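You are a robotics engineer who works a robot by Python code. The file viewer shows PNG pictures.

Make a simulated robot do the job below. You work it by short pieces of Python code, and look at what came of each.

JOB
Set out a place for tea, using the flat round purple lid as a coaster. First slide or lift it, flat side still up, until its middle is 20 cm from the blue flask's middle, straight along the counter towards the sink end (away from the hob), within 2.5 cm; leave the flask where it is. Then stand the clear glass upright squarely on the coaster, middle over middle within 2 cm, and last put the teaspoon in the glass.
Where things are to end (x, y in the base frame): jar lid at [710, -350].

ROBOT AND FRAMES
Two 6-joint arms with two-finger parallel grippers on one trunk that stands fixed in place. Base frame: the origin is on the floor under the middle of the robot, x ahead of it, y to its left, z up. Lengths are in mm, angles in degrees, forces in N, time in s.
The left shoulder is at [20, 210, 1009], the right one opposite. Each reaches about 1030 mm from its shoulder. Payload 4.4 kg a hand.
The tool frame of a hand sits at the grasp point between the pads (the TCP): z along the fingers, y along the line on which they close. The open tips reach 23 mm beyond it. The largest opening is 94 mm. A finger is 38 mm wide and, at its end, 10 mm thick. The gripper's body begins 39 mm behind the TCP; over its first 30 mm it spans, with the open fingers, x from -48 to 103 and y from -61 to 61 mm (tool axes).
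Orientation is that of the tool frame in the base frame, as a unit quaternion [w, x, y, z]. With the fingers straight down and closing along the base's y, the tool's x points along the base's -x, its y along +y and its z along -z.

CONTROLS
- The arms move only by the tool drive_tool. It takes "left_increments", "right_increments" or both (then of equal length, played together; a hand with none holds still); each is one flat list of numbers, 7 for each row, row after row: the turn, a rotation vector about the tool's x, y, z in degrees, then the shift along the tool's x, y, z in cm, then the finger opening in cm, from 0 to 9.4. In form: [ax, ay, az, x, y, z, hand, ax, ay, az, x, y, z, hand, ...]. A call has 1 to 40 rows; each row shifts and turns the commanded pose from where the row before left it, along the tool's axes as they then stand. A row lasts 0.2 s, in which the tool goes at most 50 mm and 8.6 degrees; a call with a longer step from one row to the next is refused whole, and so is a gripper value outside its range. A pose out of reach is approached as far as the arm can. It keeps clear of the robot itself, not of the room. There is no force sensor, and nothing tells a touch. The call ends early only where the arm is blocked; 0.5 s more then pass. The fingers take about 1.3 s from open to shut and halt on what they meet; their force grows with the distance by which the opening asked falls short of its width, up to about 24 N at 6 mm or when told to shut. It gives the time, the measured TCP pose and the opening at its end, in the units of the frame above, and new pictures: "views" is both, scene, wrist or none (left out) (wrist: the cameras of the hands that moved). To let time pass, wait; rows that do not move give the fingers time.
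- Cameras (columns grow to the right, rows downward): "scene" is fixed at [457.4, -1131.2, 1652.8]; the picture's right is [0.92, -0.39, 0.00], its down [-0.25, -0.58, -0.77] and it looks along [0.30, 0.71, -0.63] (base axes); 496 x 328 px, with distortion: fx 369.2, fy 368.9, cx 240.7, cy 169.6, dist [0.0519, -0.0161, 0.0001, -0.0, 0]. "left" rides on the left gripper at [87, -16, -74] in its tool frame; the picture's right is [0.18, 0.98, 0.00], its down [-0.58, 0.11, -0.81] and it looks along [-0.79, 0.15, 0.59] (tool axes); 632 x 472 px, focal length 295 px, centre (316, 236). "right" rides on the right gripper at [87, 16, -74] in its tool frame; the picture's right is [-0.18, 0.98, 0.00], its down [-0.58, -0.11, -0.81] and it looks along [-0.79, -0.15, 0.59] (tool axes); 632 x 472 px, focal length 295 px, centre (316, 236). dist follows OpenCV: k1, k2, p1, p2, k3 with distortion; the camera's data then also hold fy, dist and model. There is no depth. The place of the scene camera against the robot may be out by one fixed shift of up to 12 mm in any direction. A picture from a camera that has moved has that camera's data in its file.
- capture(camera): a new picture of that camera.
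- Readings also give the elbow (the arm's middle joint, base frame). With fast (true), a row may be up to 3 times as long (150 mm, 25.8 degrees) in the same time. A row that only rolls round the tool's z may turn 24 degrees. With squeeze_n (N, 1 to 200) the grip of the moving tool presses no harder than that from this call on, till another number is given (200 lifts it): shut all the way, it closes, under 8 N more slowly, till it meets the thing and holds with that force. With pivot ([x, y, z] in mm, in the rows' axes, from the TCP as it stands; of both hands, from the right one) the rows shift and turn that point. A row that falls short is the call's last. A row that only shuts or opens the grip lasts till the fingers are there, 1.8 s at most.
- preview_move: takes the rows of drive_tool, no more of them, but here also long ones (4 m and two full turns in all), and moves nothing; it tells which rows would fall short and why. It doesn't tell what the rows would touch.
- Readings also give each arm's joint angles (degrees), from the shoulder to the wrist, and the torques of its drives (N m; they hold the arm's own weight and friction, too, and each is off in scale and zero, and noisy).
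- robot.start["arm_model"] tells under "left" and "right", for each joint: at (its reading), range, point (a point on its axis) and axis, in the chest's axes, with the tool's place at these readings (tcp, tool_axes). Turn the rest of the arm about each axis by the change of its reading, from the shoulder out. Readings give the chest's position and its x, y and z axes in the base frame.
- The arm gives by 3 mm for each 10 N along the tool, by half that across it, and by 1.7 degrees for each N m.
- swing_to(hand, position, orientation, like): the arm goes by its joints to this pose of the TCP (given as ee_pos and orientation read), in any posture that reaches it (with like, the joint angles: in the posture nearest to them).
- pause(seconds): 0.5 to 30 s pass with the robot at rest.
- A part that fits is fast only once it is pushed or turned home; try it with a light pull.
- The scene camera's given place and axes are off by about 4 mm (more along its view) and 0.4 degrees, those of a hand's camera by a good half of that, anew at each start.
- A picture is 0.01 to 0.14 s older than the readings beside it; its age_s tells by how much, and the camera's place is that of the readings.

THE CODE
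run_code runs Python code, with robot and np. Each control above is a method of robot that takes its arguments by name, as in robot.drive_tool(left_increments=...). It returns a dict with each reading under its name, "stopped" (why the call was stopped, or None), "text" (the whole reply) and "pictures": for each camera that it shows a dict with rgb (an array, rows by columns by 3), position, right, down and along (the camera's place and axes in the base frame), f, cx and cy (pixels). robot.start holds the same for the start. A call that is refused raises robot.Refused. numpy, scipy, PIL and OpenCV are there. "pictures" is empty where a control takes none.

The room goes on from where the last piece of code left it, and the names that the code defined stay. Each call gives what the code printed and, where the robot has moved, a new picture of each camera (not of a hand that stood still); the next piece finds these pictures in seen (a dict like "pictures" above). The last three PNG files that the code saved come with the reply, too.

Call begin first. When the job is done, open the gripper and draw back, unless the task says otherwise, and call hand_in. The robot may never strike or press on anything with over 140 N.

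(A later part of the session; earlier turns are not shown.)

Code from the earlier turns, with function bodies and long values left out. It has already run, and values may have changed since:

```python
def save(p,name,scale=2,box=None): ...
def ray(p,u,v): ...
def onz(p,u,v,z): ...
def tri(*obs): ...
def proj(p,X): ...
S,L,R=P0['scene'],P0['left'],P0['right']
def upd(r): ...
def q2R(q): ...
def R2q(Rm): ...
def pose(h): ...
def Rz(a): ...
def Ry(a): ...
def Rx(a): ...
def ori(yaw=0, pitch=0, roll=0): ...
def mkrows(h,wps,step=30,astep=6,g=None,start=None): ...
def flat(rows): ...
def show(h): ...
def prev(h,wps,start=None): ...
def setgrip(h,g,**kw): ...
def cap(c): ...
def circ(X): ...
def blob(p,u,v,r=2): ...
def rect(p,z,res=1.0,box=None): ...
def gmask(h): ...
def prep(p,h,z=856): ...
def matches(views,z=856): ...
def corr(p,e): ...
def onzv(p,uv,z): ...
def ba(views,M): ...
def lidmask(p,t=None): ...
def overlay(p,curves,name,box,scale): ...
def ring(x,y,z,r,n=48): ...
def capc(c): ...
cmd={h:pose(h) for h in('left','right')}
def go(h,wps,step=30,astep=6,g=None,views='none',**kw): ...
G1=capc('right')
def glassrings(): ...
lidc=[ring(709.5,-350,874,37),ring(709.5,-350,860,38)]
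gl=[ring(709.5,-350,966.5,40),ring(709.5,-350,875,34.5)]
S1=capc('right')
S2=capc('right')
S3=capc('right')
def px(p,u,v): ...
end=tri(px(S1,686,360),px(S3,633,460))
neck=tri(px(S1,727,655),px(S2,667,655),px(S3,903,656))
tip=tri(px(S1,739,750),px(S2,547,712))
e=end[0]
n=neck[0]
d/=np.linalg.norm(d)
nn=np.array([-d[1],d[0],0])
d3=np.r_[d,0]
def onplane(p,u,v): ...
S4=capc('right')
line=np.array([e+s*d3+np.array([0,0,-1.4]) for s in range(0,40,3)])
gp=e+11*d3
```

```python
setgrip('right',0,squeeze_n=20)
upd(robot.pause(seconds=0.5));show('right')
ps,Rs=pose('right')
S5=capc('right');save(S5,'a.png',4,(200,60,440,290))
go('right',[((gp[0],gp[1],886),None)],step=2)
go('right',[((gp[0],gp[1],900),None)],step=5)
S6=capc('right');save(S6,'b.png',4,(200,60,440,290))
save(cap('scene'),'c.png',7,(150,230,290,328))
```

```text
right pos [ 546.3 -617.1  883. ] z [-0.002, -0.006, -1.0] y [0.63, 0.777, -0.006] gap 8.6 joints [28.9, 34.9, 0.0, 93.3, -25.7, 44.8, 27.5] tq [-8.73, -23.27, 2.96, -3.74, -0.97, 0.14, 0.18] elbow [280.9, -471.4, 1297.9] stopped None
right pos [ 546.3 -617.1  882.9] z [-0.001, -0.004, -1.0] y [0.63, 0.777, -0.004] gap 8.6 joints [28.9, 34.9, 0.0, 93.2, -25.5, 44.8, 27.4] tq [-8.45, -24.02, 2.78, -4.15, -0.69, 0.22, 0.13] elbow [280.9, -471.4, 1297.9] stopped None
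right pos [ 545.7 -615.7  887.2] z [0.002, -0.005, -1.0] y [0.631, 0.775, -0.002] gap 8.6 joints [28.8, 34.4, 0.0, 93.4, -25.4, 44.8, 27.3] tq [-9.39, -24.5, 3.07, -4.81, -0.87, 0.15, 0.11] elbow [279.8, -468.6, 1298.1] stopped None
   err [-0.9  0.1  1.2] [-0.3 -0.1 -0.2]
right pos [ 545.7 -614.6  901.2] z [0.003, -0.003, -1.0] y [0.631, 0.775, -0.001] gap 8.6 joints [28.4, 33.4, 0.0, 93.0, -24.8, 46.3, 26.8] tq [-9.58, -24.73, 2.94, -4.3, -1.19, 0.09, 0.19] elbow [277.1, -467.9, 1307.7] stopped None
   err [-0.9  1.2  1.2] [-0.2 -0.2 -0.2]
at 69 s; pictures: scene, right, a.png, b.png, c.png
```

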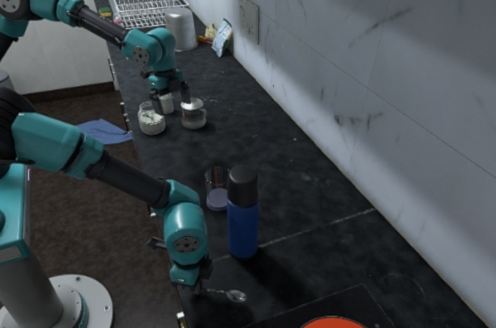

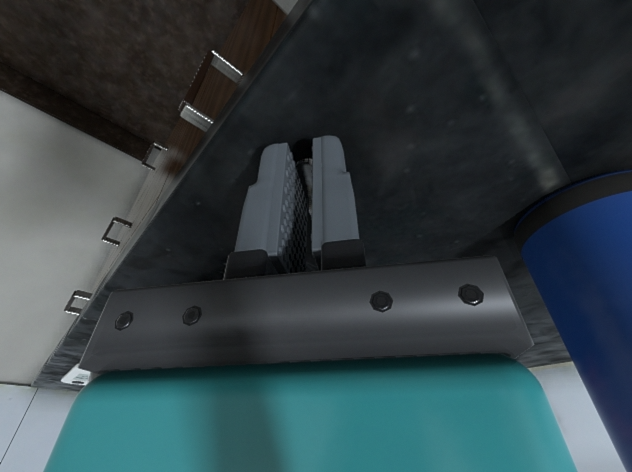

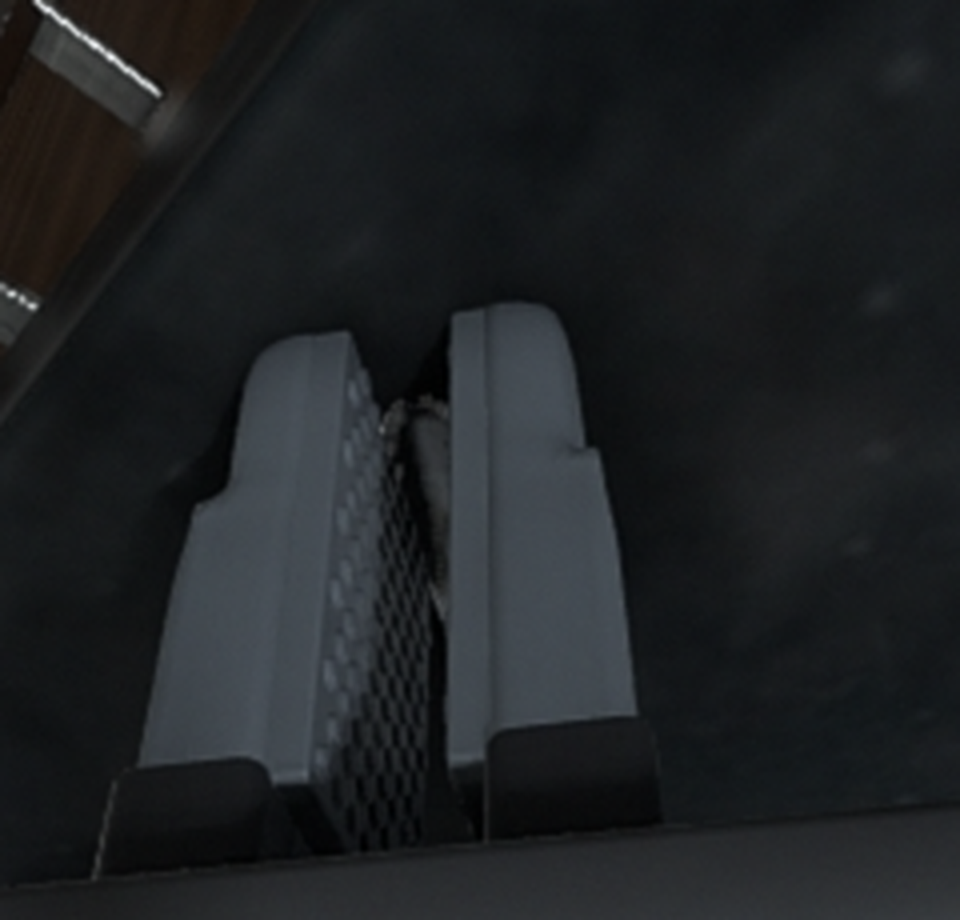

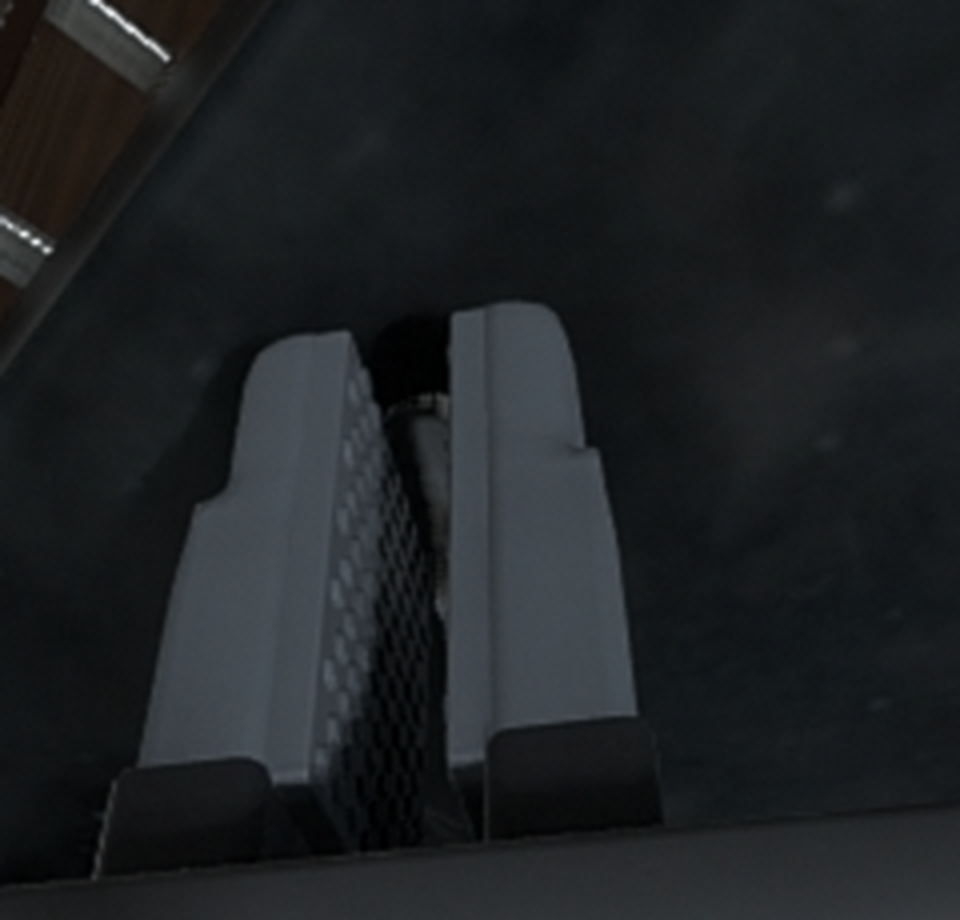

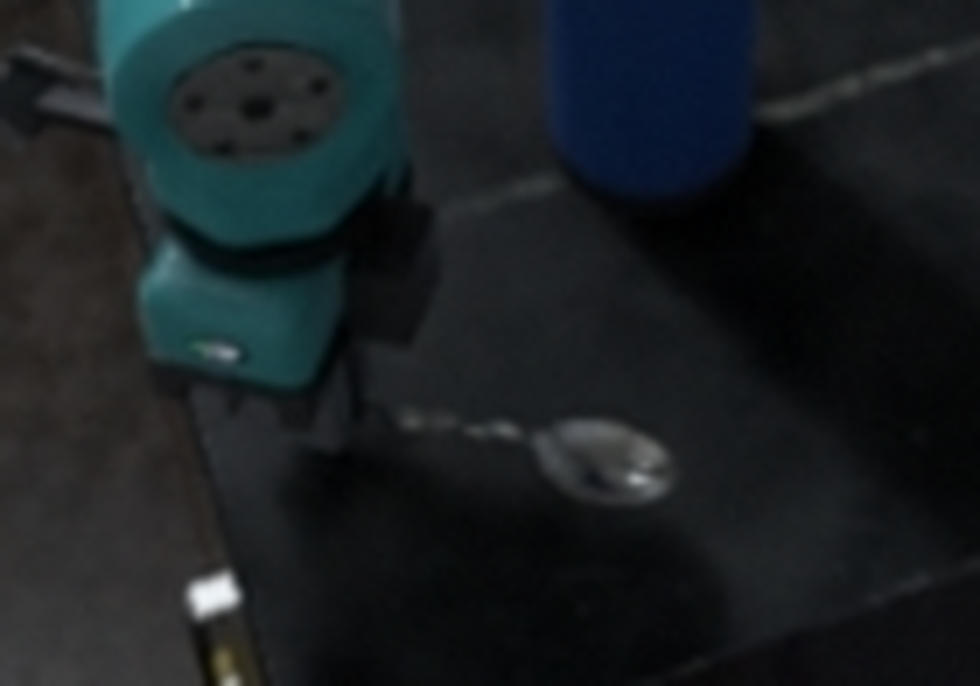

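```python
prev('left',[((520,-40,1070),ori(-52,10)),((520,-20,1000),ori(-52,25))])
go('left',[((520,-40,1080),ori(-52,10)),((520,-20,1010),ori(-52,25))],step=25)
go('right',[((535,-608,950),None),((520,-580,980),None),((520,-400,1030),None)],step=15)
pl=capc('left')
Tloc=[(X-ps)@Rs for X in (end[0],neck[0],tip[0])]
def spoon():
    p,Rm=pose('right');return np.array([p+Rm@t for t in Tloc])
print(Tloc,spoon())
overlay(pl,[spoon()]+gl,'a.png',(130,60,450,280),4)
```

```text
every row is in reach
left pos [ 522.   -16.9 1007.7] z [0.258, -0.323, -0.911] y [0.787, 0.617, 0.004] gap 93.8 joints [-32.2, 29.2, 0.0, 123.9, -30.3, 16.5, 5.9] tq [-10.42, -23.2, 0.88, -6.83, -1.12, -0.56, 0.13] elbow [243.4, 211.7, 1421.9] stopped None
   err [ 2.   3.1 -2.3] [0.6 0.2 0.1]
right pos [ 519.7 -398.3 1030.8] z [0.004, -0.008, -1.0] y [0.633, 0.774, -0.004] gap 8.6 joints [5.1, 17.1, 0.0, 113.2, -26.7, 50.8, 51.4] tq [-7.84, -16.15, 3.07, -5.15, -1.03, 0.13, 0.18] elbow [198.0, -372.1, 1411.2] stopped None
   err [-0.3  1.7  0.8] [-0.4 -0.2 -0.3]
[array([11.6,  1.2, 18.4]), array([-79.7,   1.4,   8.2]), array([-127.5,    1.5,   12.3])] [[ 511.5 -390.2 1012.3]
 [ 582.3 -447.7 1023.2]
 [ 619.4 -478.  1019.4]]
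at 76 s; pictures: scene, right, left, a.png
```

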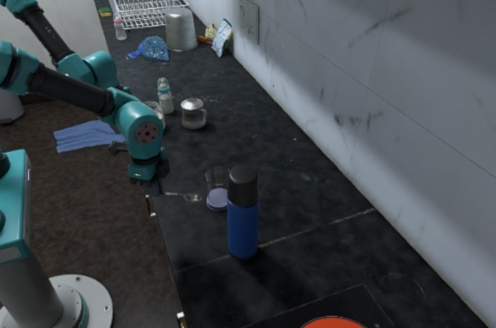

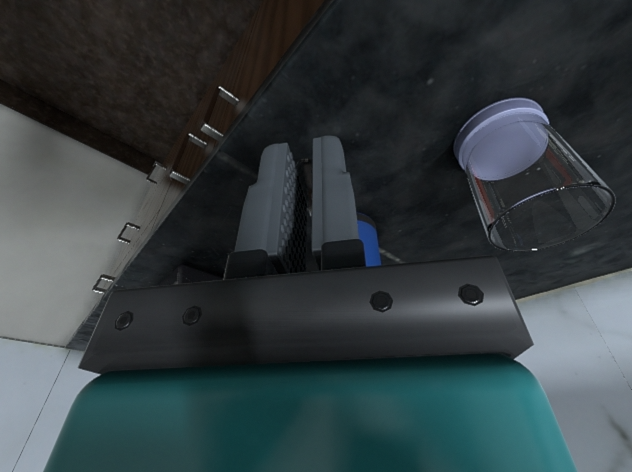

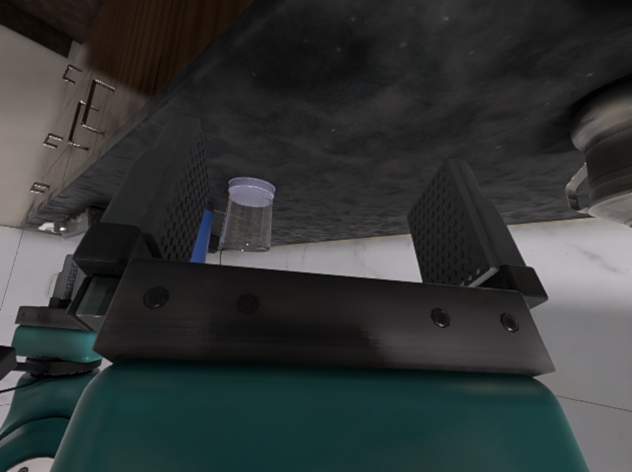

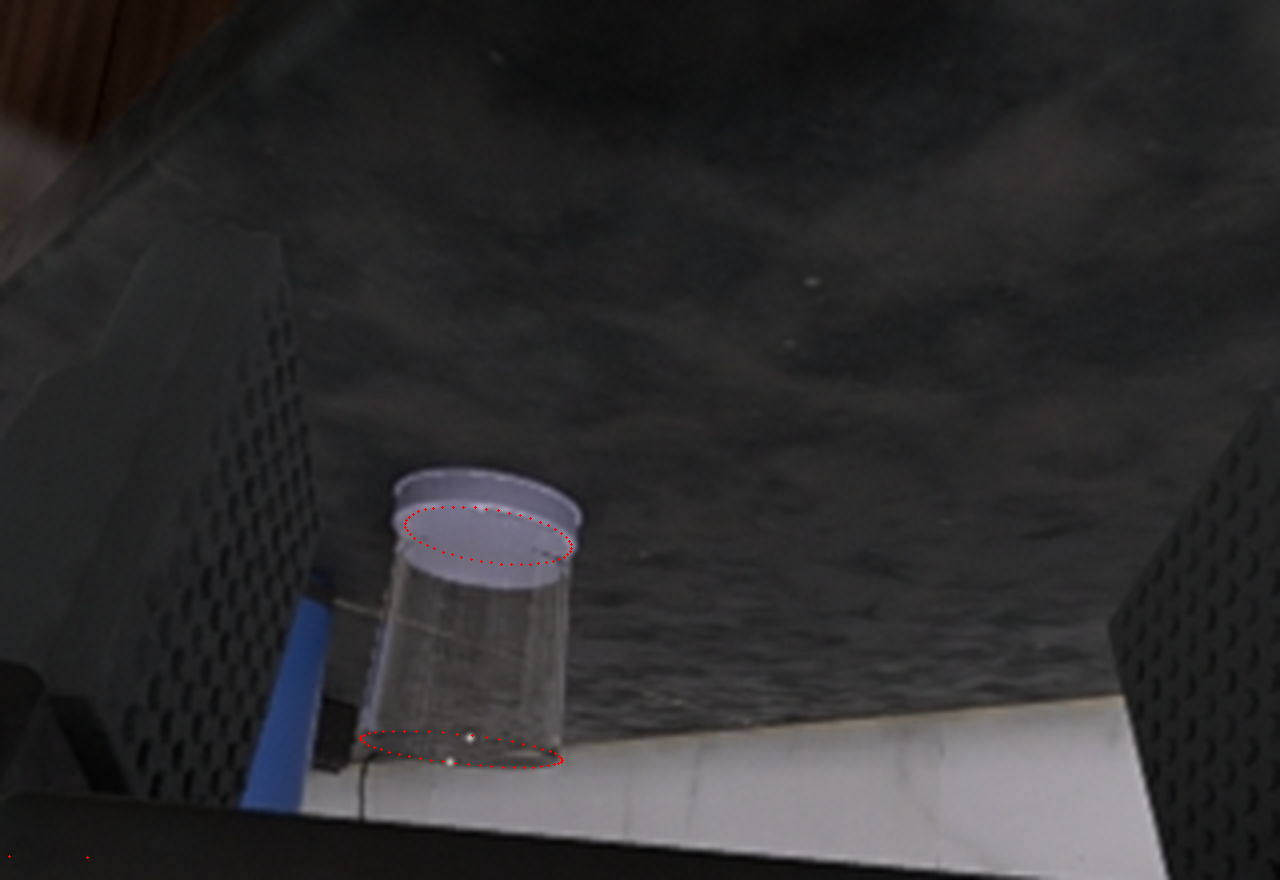

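```python
prev('left',[((520,-10,1020),ori(-64,36))])
go('left',[((520,-10,1020),ori(-64,36))],step=25,astep=4)
wp=[((540,-370,1100),ori(0,0)),((600,-370,1130),ori(90,-25)),((709,-370,1130),ori(90,-70))]
prev('right',wp)
go('right',wp[:2],step=15,astep=4)
print(spoon())
```

```text
every row is in reach
left pos [ 520.9   -8.3 1017.7] z [0.261, -0.525, -0.81] y [0.899, 0.438, 0.006] gap 93.8 joints [-28.5, 27.8, 0.0, 118.2, 14.5, 15.1, -51.7] tq [-11.46, -22.76, 1.55, -7.06, -1.13, -0.39, 0.24] elbow [243.2, 232.0, 1421.0] stopped None
   err [ 0.9  1.7 -2.3] [ 0.2 -0.3 -0. ]
every row is in reach
right pos [ 599.8 -367.9 1128.8] z [-0.002, -0.431, -0.902] y [-1.0, 0.003, 0.001] gap 8.5 joints [-6.4, 22.6, 0.0, 100.6, -48.5, 71.6, -61.1] tq [-8.91, -17.93, 2.51, -5.96, -1.75, 0.16, 0.2] elbow [235.3, -328.9, 1406.5] stopped None
   err [-0.2  2.1 -1.2] [-0.6  0.  -0.2]
[[ 598.5 -386.3 1117.2]
 [ 598.6 -299.6 1087. ]
 [ 598.6 -258.2 1062.7]]
at 85 s; pictures: scene, right, left
```

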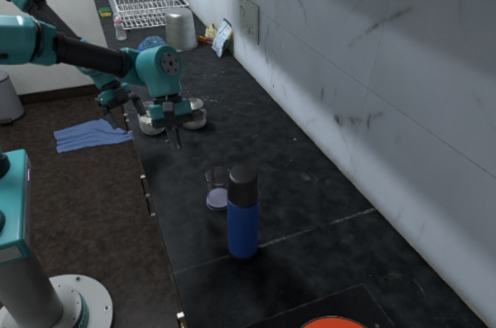

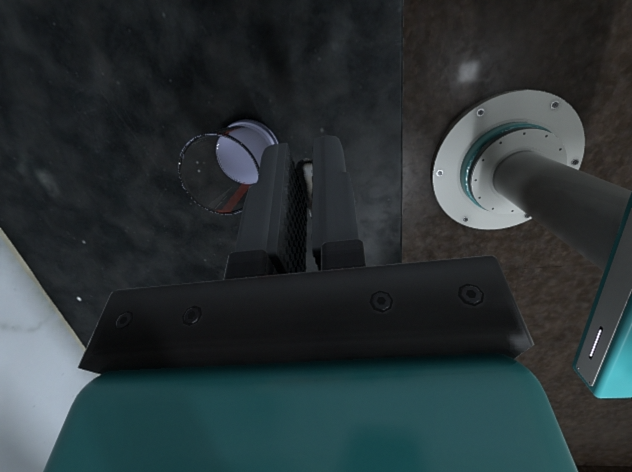

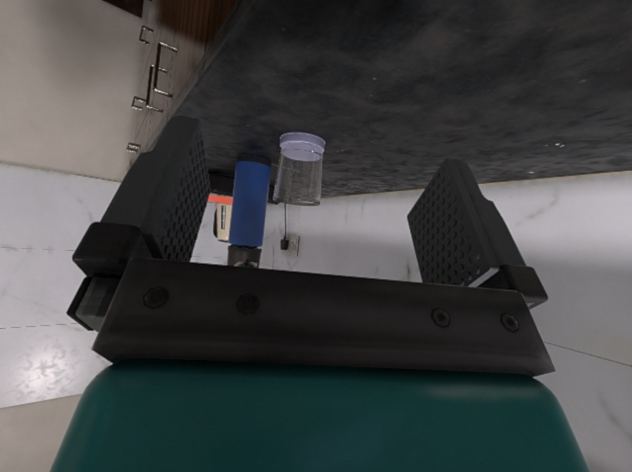

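```python
fl=np.array([(495,400),(512,460),(572,497),(640,508),(720,490),(788,430),(793,370),(760,312),(660,281),(560,303)])/5+np.array([200,60])-.5
for z in (862,866,870,874): print(z,circ(onzv(G1,fl,z)))
Rf=ori(90,-66)
def tcp_for(tipw,Rm=None): 
    Rm=Rf if Rm is None else Rm
    return np.array(tipw,float)-Rm@Tloc[2]
wp=[(tcp_for((709.5,-352,1010)),Rf),(tcp_for((709.5,-352,990)),Rf)]
print(wp[0][0]);prev('right',wp+[(tcp_for((709.5,-329,880)),Rf)])
go('right',wp,step=12,astep=3)
print(spoon())
pl=capc('left');sc=cap('scene')
overlay(pl,[spoon()]+gl,'a.png',(230,120,370,280),7)
overlay(sc,[spoon()]+gl,'b.png',(170,100,290,220),8)
```

```text
862 (array([ 899.9, -195.1]), np.float64(33.4), np.float64(0.38))
866 (array([ 896. , -196.1]), np.float64(32.9), np.float64(0.38))
870 (array([ 892. , -197.1]), np.float64(32.3), np.float64(0.37))
874 (array([ 888.1, -198.1]), np.float64(31.7), np.float64(0.36))
[ 711.  -392.6 1131.5]
every row is in reach
right pos [ 711.3 -391.6 1110.5] z [-0.004, -0.918, -0.397] y [-1.0, 0.004, -0.001] gap 8.5 joints [-3.9, 41.1, 0.0, 89.5, -84.8, 90.9, -49.1] tq [-13.22, -23.61, 2.55, -5.34, -1.55, 0.57, 0.17] elbow [358.6, -300.3, 1321.8] stopped None
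   err [ 0.3  1.  -1. ] [-0.6 -0.1 -0.2]
[[ 710.  -413.1 1113.8]
 [ 710.1 -367.5 1034.1]
 [ 710.1 -352.3  988.6]]
at 89 s; pictures: scene, right, a.png, b.png
```

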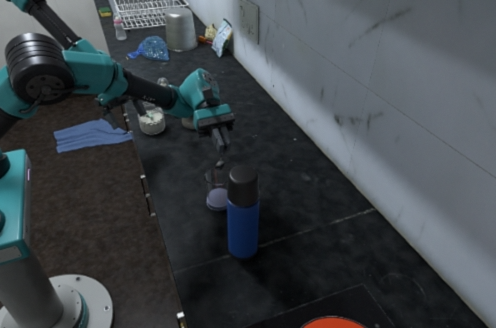

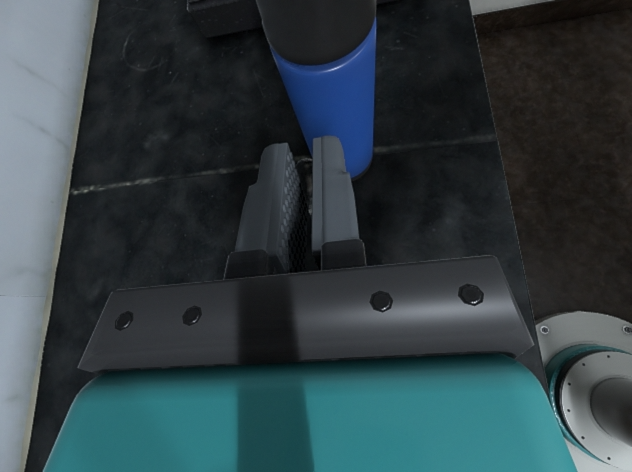

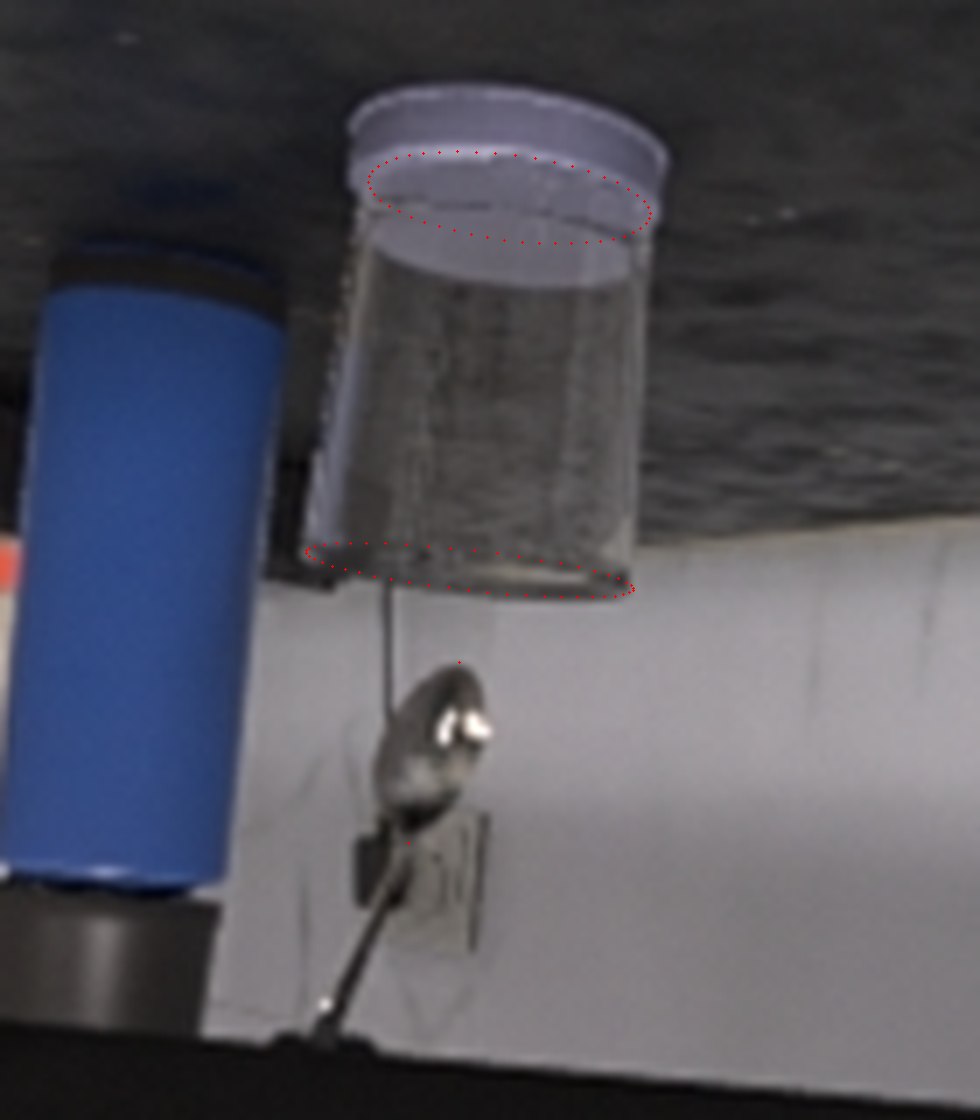

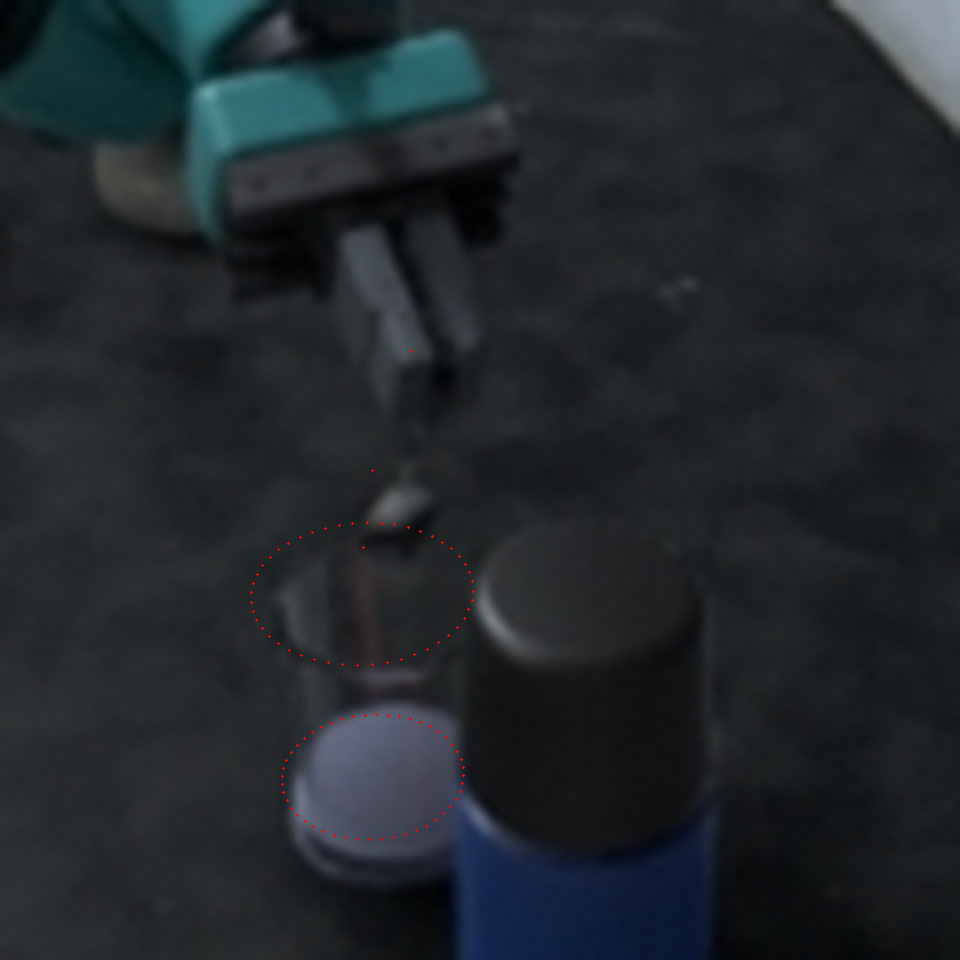

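```python
go('right',[(tcp_for((709,-348,955)),Rf),(tcp_for((709,-330,901)),Rf)],step=8)
print(spoon())
pl=capc('left');sc=cap('scene')
overlay(pl,[spoon()]+gl,'a.png',(230,120,370,280),7)
overlay(sc,[],'b.png',(170,110,290,220),8)
```

```text
right pos [ 710.2 -370.  1021.1] z [-0.002, -0.917, -0.399] y [-1.0, 0.004, -0.004] gap 8.5 joints [-3.0, 46.8, 0.0, 93.4, -85.4, 89.4, -39.5] tq [-13.6, -27.65, 3.0, -4.85, -1.53, 0.77, 0.16] elbow [389.2, -289.1, 1289.7] stopped None
   err [-0.3  0.6 -1.4] [-0.5 -0.2 -0.2]
[[ 708.9 -391.5 1024.4]
 [ 709.2 -345.8  944.8]
 [ 709.4 -330.5  899.2]]
at 92 s; pictures: scene, right, a.png, b.png
```

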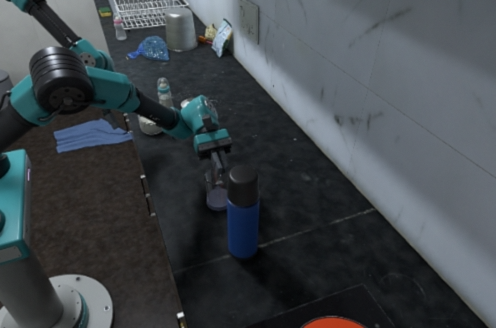

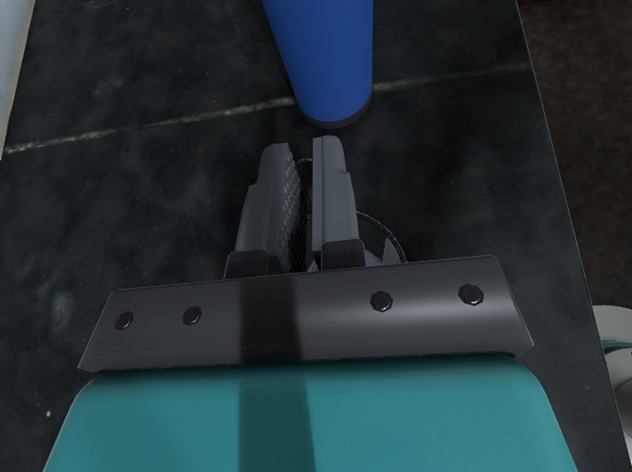

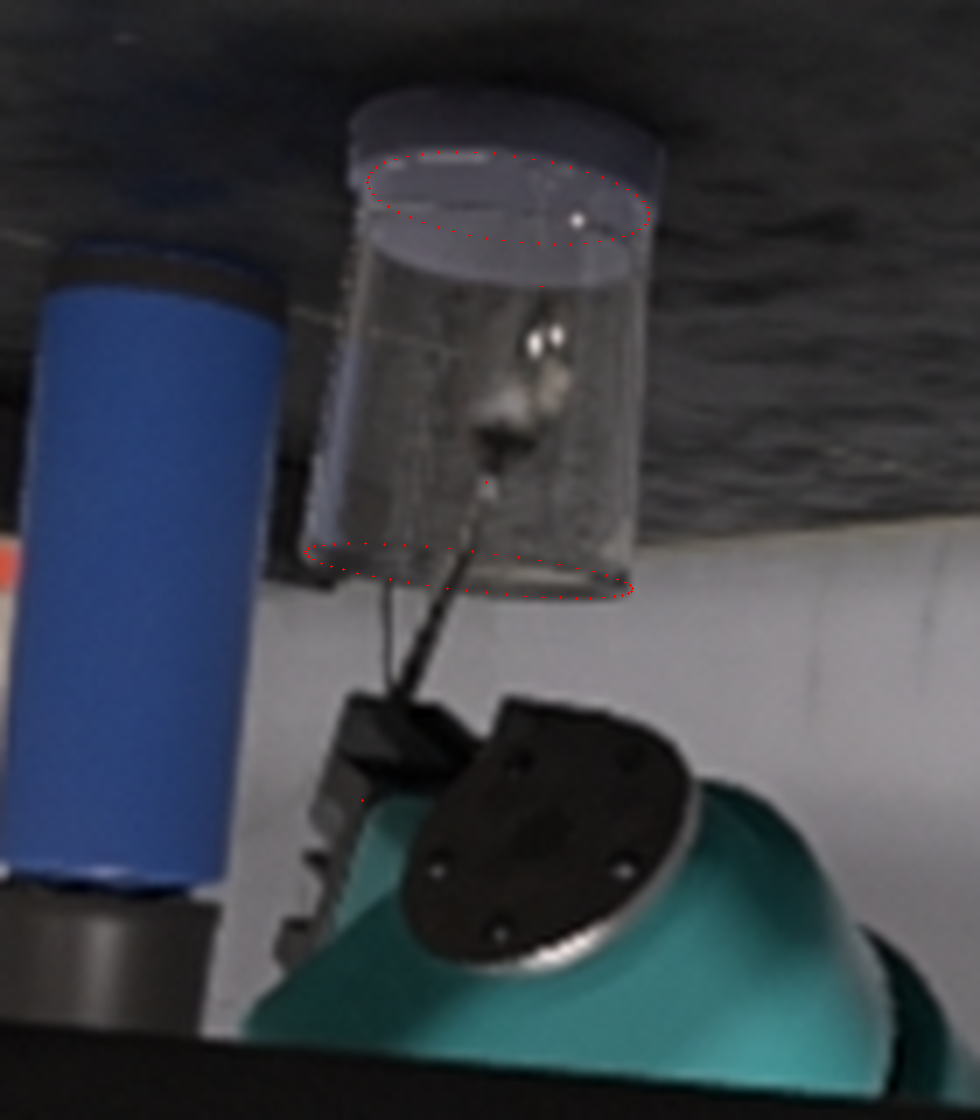

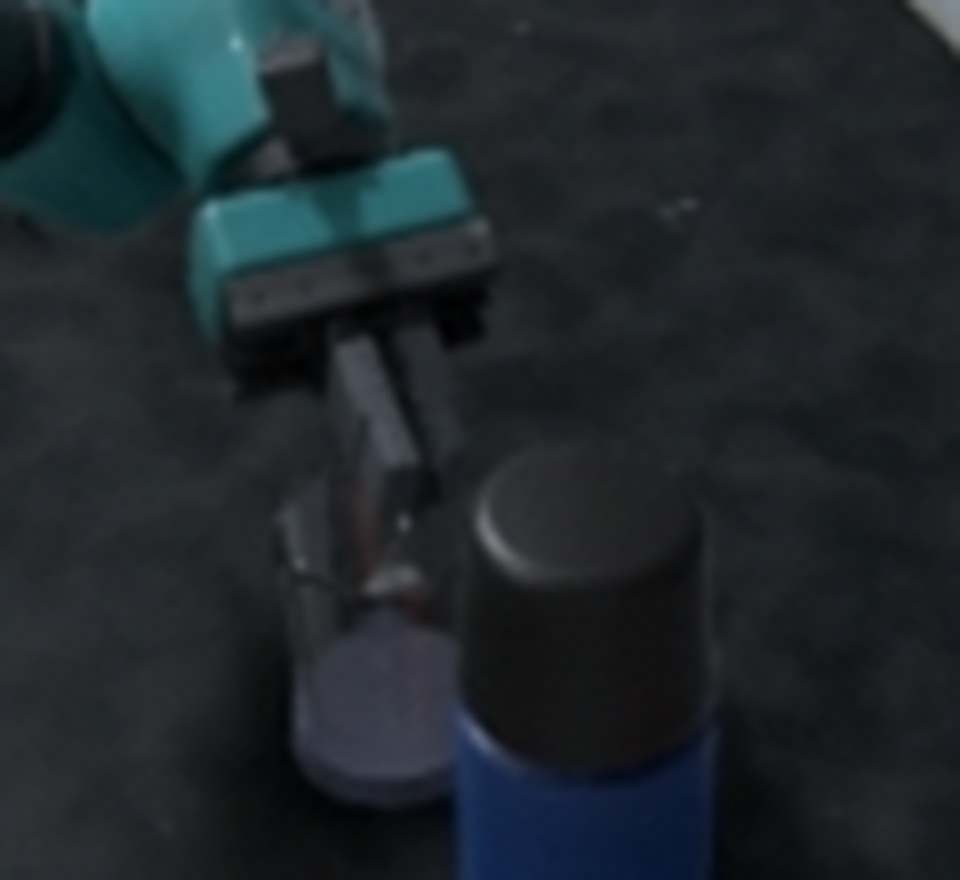

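```python
go('right',[(tcp_for((709,-332,892)),Rf)],step=3)
go('right',[(tcp_for((709,-332,888)),Rf)],step=1.5)
print(spoon())
pl=capc('left');overlay(pl,[spoon()]+gl,'a.png',(230,120,370,280),6)
setgrip('right',1.5)
setgrip('right',3.5)
upd(robot.pause(seconds=1))
pl=capc('left');overlay(pl,gl,'b.png',(230,120,370,280),6)
```

```text
right pos [ 709.8 -372.  1012.5] z [-0.0, -0.917, -0.399] y [-1.0, 0.002, -0.003] gap 8.5 joints [-2.5, 47.1, 0.0, 93.8, -86.0, 88.9, -38.8] tq [-12.43, -25.94, 2.74, -4.56, -1.48, 0.64, 0.18] elbow [393.0, -293.9, 1287.7] stopped None
   err [-0.7  0.6 -1. ] [-0.5 -0.2 -0.1]
right pos [ 710.2 -373.3 1008.9] z [0.003, -0.917, -0.399] y [-1.0, -0.001, -0.004] gap 8.6 joints [-2.4, 47.4, 0.0, 93.9, -86.1, 88.7, -38.4] tq [-13.05, -24.85, 2.93, -4.32, -1.09, 0.61, 0.11] elbow [391.5, -289.6, 1282.4] stopped None
   err [-0.3 -0.7 -0.6] [-0.5 -0.2  0.1]
[[ 709.  -394.8 1012.2]
 [ 709.1 -349.   932.6]
 [ 709.2 -333.7  887.1]]
right pos [ 710.2 -373.3 1008.8] z [0.003, -0.917, -0.399] y [-1.0, -0.001, -0.004] gap 14.6 joints [-2.4, 47.4, 0.0, 94.0, -86.1, 88.7, -38.4] tq [-12.87, -25.61, 3.09, -4.56, -1.42, 0.68, 0.14] elbow [391.5, -289.6, 1282.4] stopped None
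right pos [ 710.2 -373.3 1008.9] z [0.003, -0.917, -0.399] y [-1.0, -0.001, -0.004] gap 34.4 joints [-2.4, 47.4, 0.0, 94.0, -86.1, 88.7, -38.4] tq [-12.9, -25.14, 3.15, -4.61, -1.34, 0.6, 0.14] elbow [391.5, -289.6, 1282.4] stopped None
at 96 s; pictures: scene, right, a.png, b.png
```

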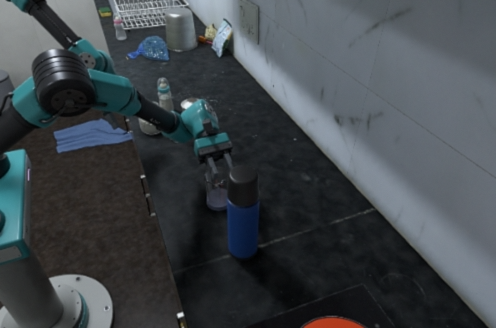

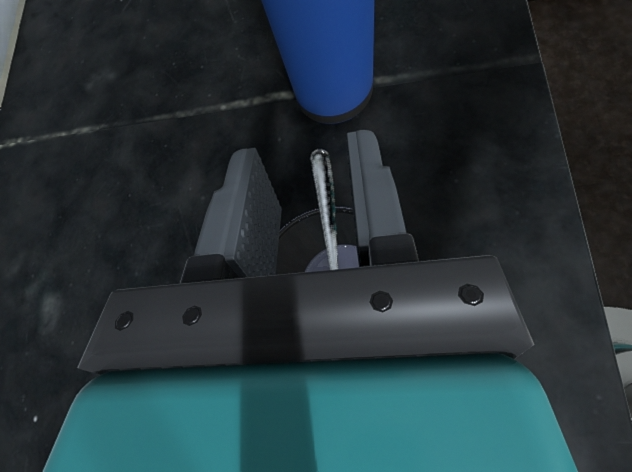

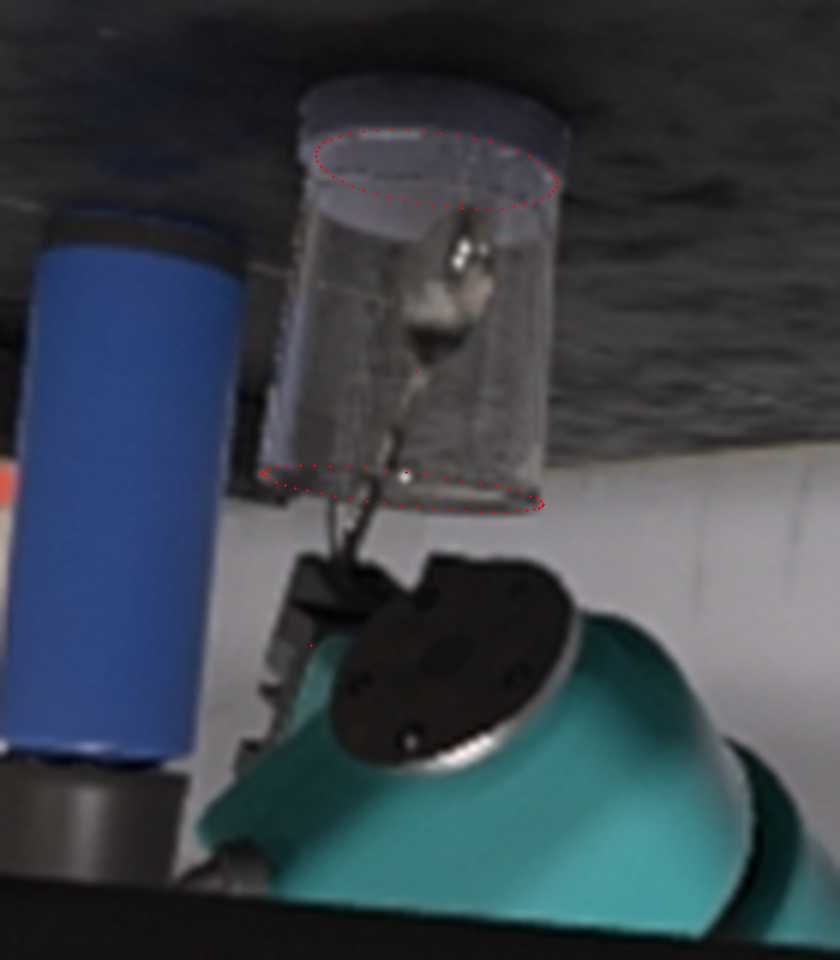

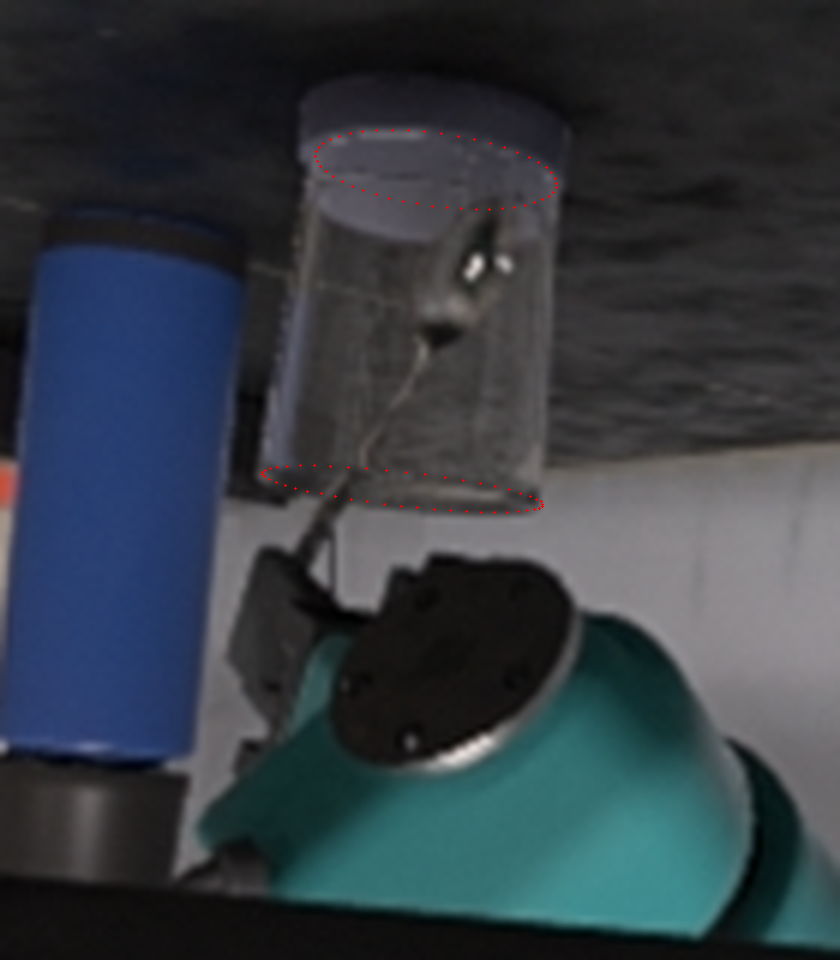

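```python
p0=cmd['right'][0]
go('right',[(p0+np.array([0,25,30]),None),(p0+np.array([0,35,120]),None)],step=10)
setgrip('right',9.4)
go('right',[((600,-340,1150),ori(80,-20)),((560,-350,1120),ori(0,0)),((590,-380,1090),ori(5,0))],step=20,astep=5)
upd(robot.pause(seconds=2))
pl=capc('left');pr=capc('right')
overlay(pr,gl+lidc,'a.png',(200,40,440,280),4);overlay(pl,gl+lidc,'b.png',(230,120,370,280),6)
fk=[ring(707,-549.5,z,39,40) for z in (862,1040)]
overlay(pr,fk,'c.png',(0,0,632,400),2)
```

```text
right pos [ 710.4 -336.4 1129.3] z [0.003, -0.917, -0.399] y [-1.0, -0.001, -0.004] gap 34.4 joints [-9.0, 41.8, 0.0, 88.4, -81.6, 94.5, -49.0] tq [-12.38, -24.47, 2.7, -5.38, -1.59, 0.59, 0.16] elbow [357.0, -269.0, 1327.3] stopped None
   err [-0.1  1.2 -0.2] [-0.5 -0.2  0.1]
right pos [ 710.4 -336.5 1129.3] z [0.003, -0.917, -0.399] y [-1.0, -0.001, -0.004] gap 94.0 joints [-9.0, 41.8, 0.0, 88.4, -81.6, 94.5, -49.0] tq [-12.2, -23.92, 2.69, -5.32, -1.64, 0.51, 0.16] elbow [357.0, -269.0, 1327.3] stopped None
right pos [ 589.7 -378.7 1088.9] z [0.002, -0.01, -1.0] y [-0.09, 0.996, -0.01] gap 94.0 joints [0.4, 21.9, 0.0, 97.0, -23.2, 62.7, 5.4] tq [-9.5, -18.91, 2.85, -5.47, -1.37, 0.07, 0.14] elbow [232.8, -356.0, 1399.2] stopped None
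   err [-0.3  1.3 -1.1] [-0.6 -0.1  0.2]
at 109 s; pictures: scene, right, a.png, b.png, c.png
```

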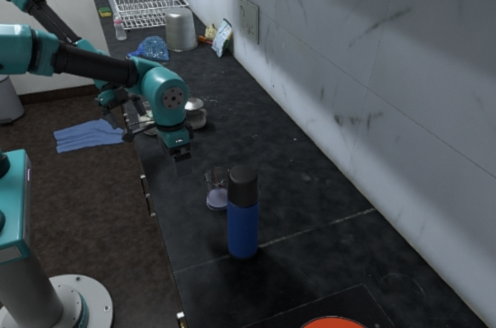

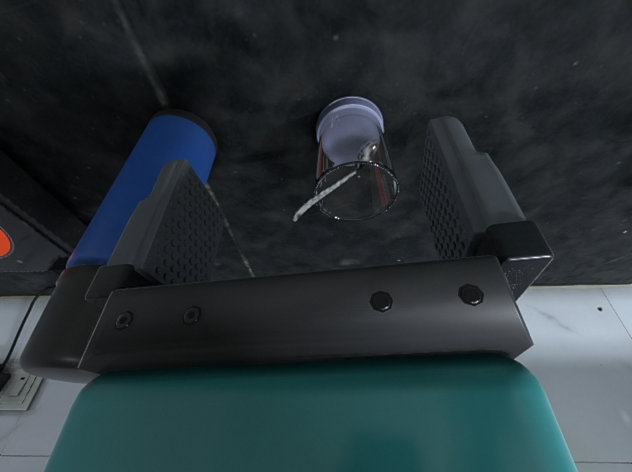

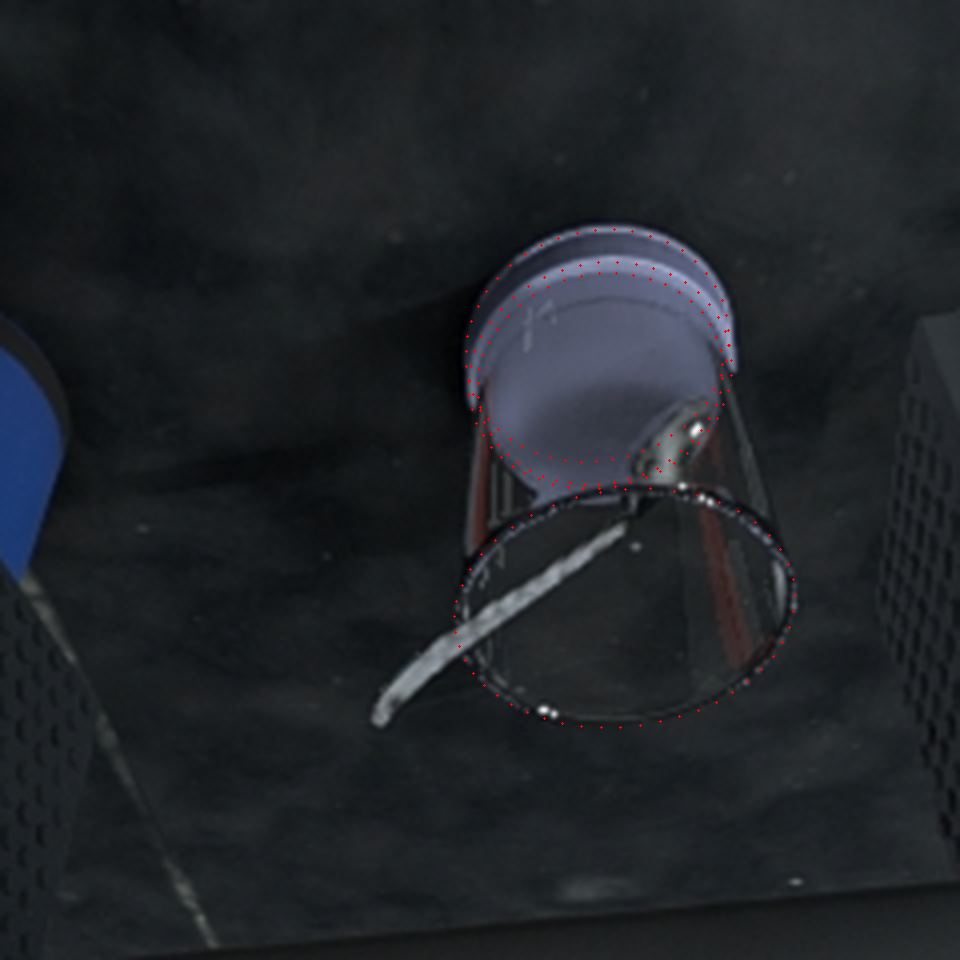

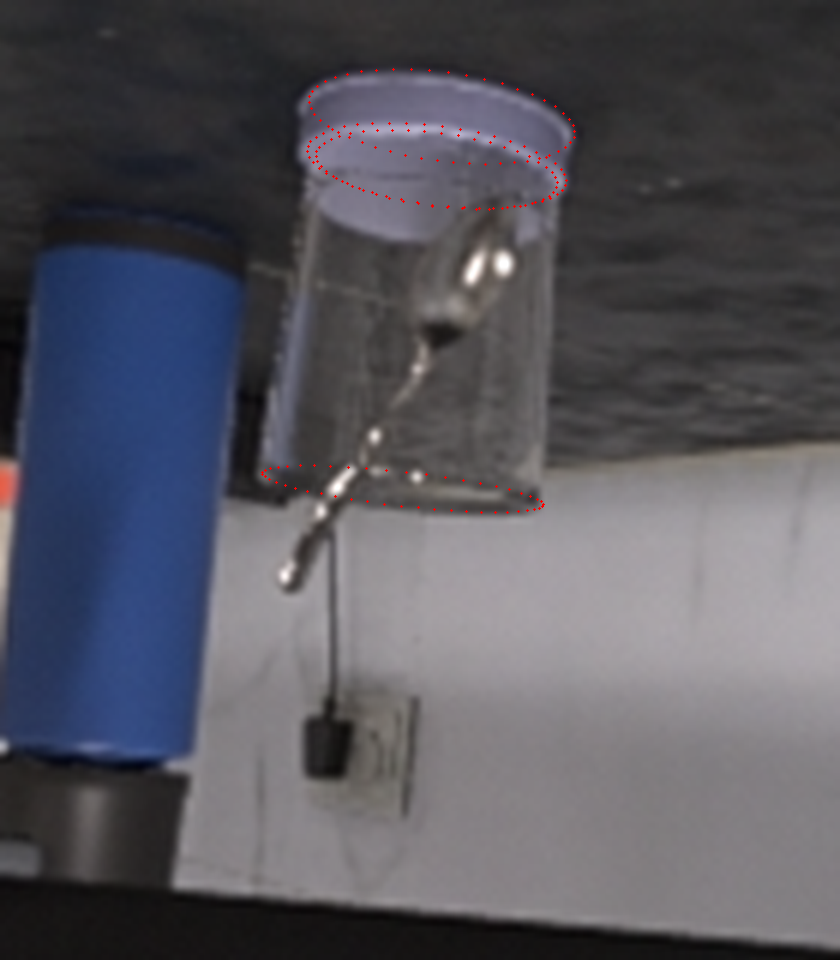

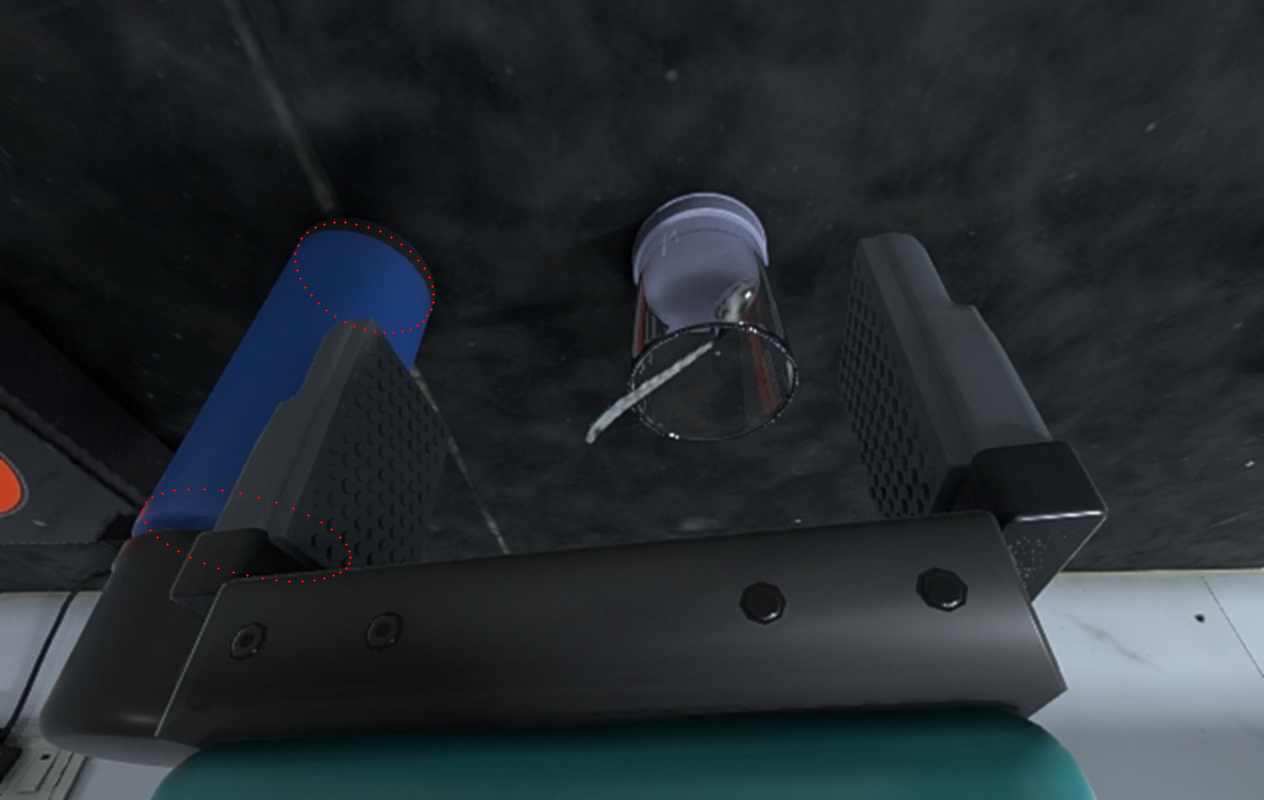

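```python
go('right',[((480,-420,1200),ori(-10,0)),((477,-541,1270),ori(-20,0))],step=25)
go('left',[((520,20,1120),ori(-50,15)),((560,90,1170),ori(-30,0))],step=25,astep=4)
upd(robot.pause(seconds=2))
sc=cap('scene')
both=np.concatenate([S['rgb'][:,110:330],sc['rgb'][:,110:330]],1)
save(both,'a.png',3)
```

```text
right pos [ 476.9 -539.4 1272.4] z [-0.003, -0.008, -1.0] y [0.343, 0.939, -0.008] gap 94.0 joints [11.0, 8.4, 0.0, 81.1, -20.2, 86.8, 9.4] tq [-7.17, -14.94, 2.55, -5.84, -1.54, 0.06, 0.19] elbow [128.5, -385.4, 1430.7] stopped None
   err [-0.1  1.6  2.4] [-0.4  0.2 -0. ]
left pos [ 561.3   91.7 1168.1] z [-0.003, 0.005, -1.0] y [0.495, 0.869, 0.003] gap 93.8 joints [-29.3, 24.5, 0.0, 95.9, -18.6, 70.9, 7.6] tq [-10.91, -22.34, 1.18, -8.35, -1.54, 0.02, 0.09] elbow [222.5, 242.2, 1430.8] stopped None
   err [ 1.3  1.7 -1.9] [0.3 0.2 0.3]
at 117 s; pictures: scene, right, left, a.png
```

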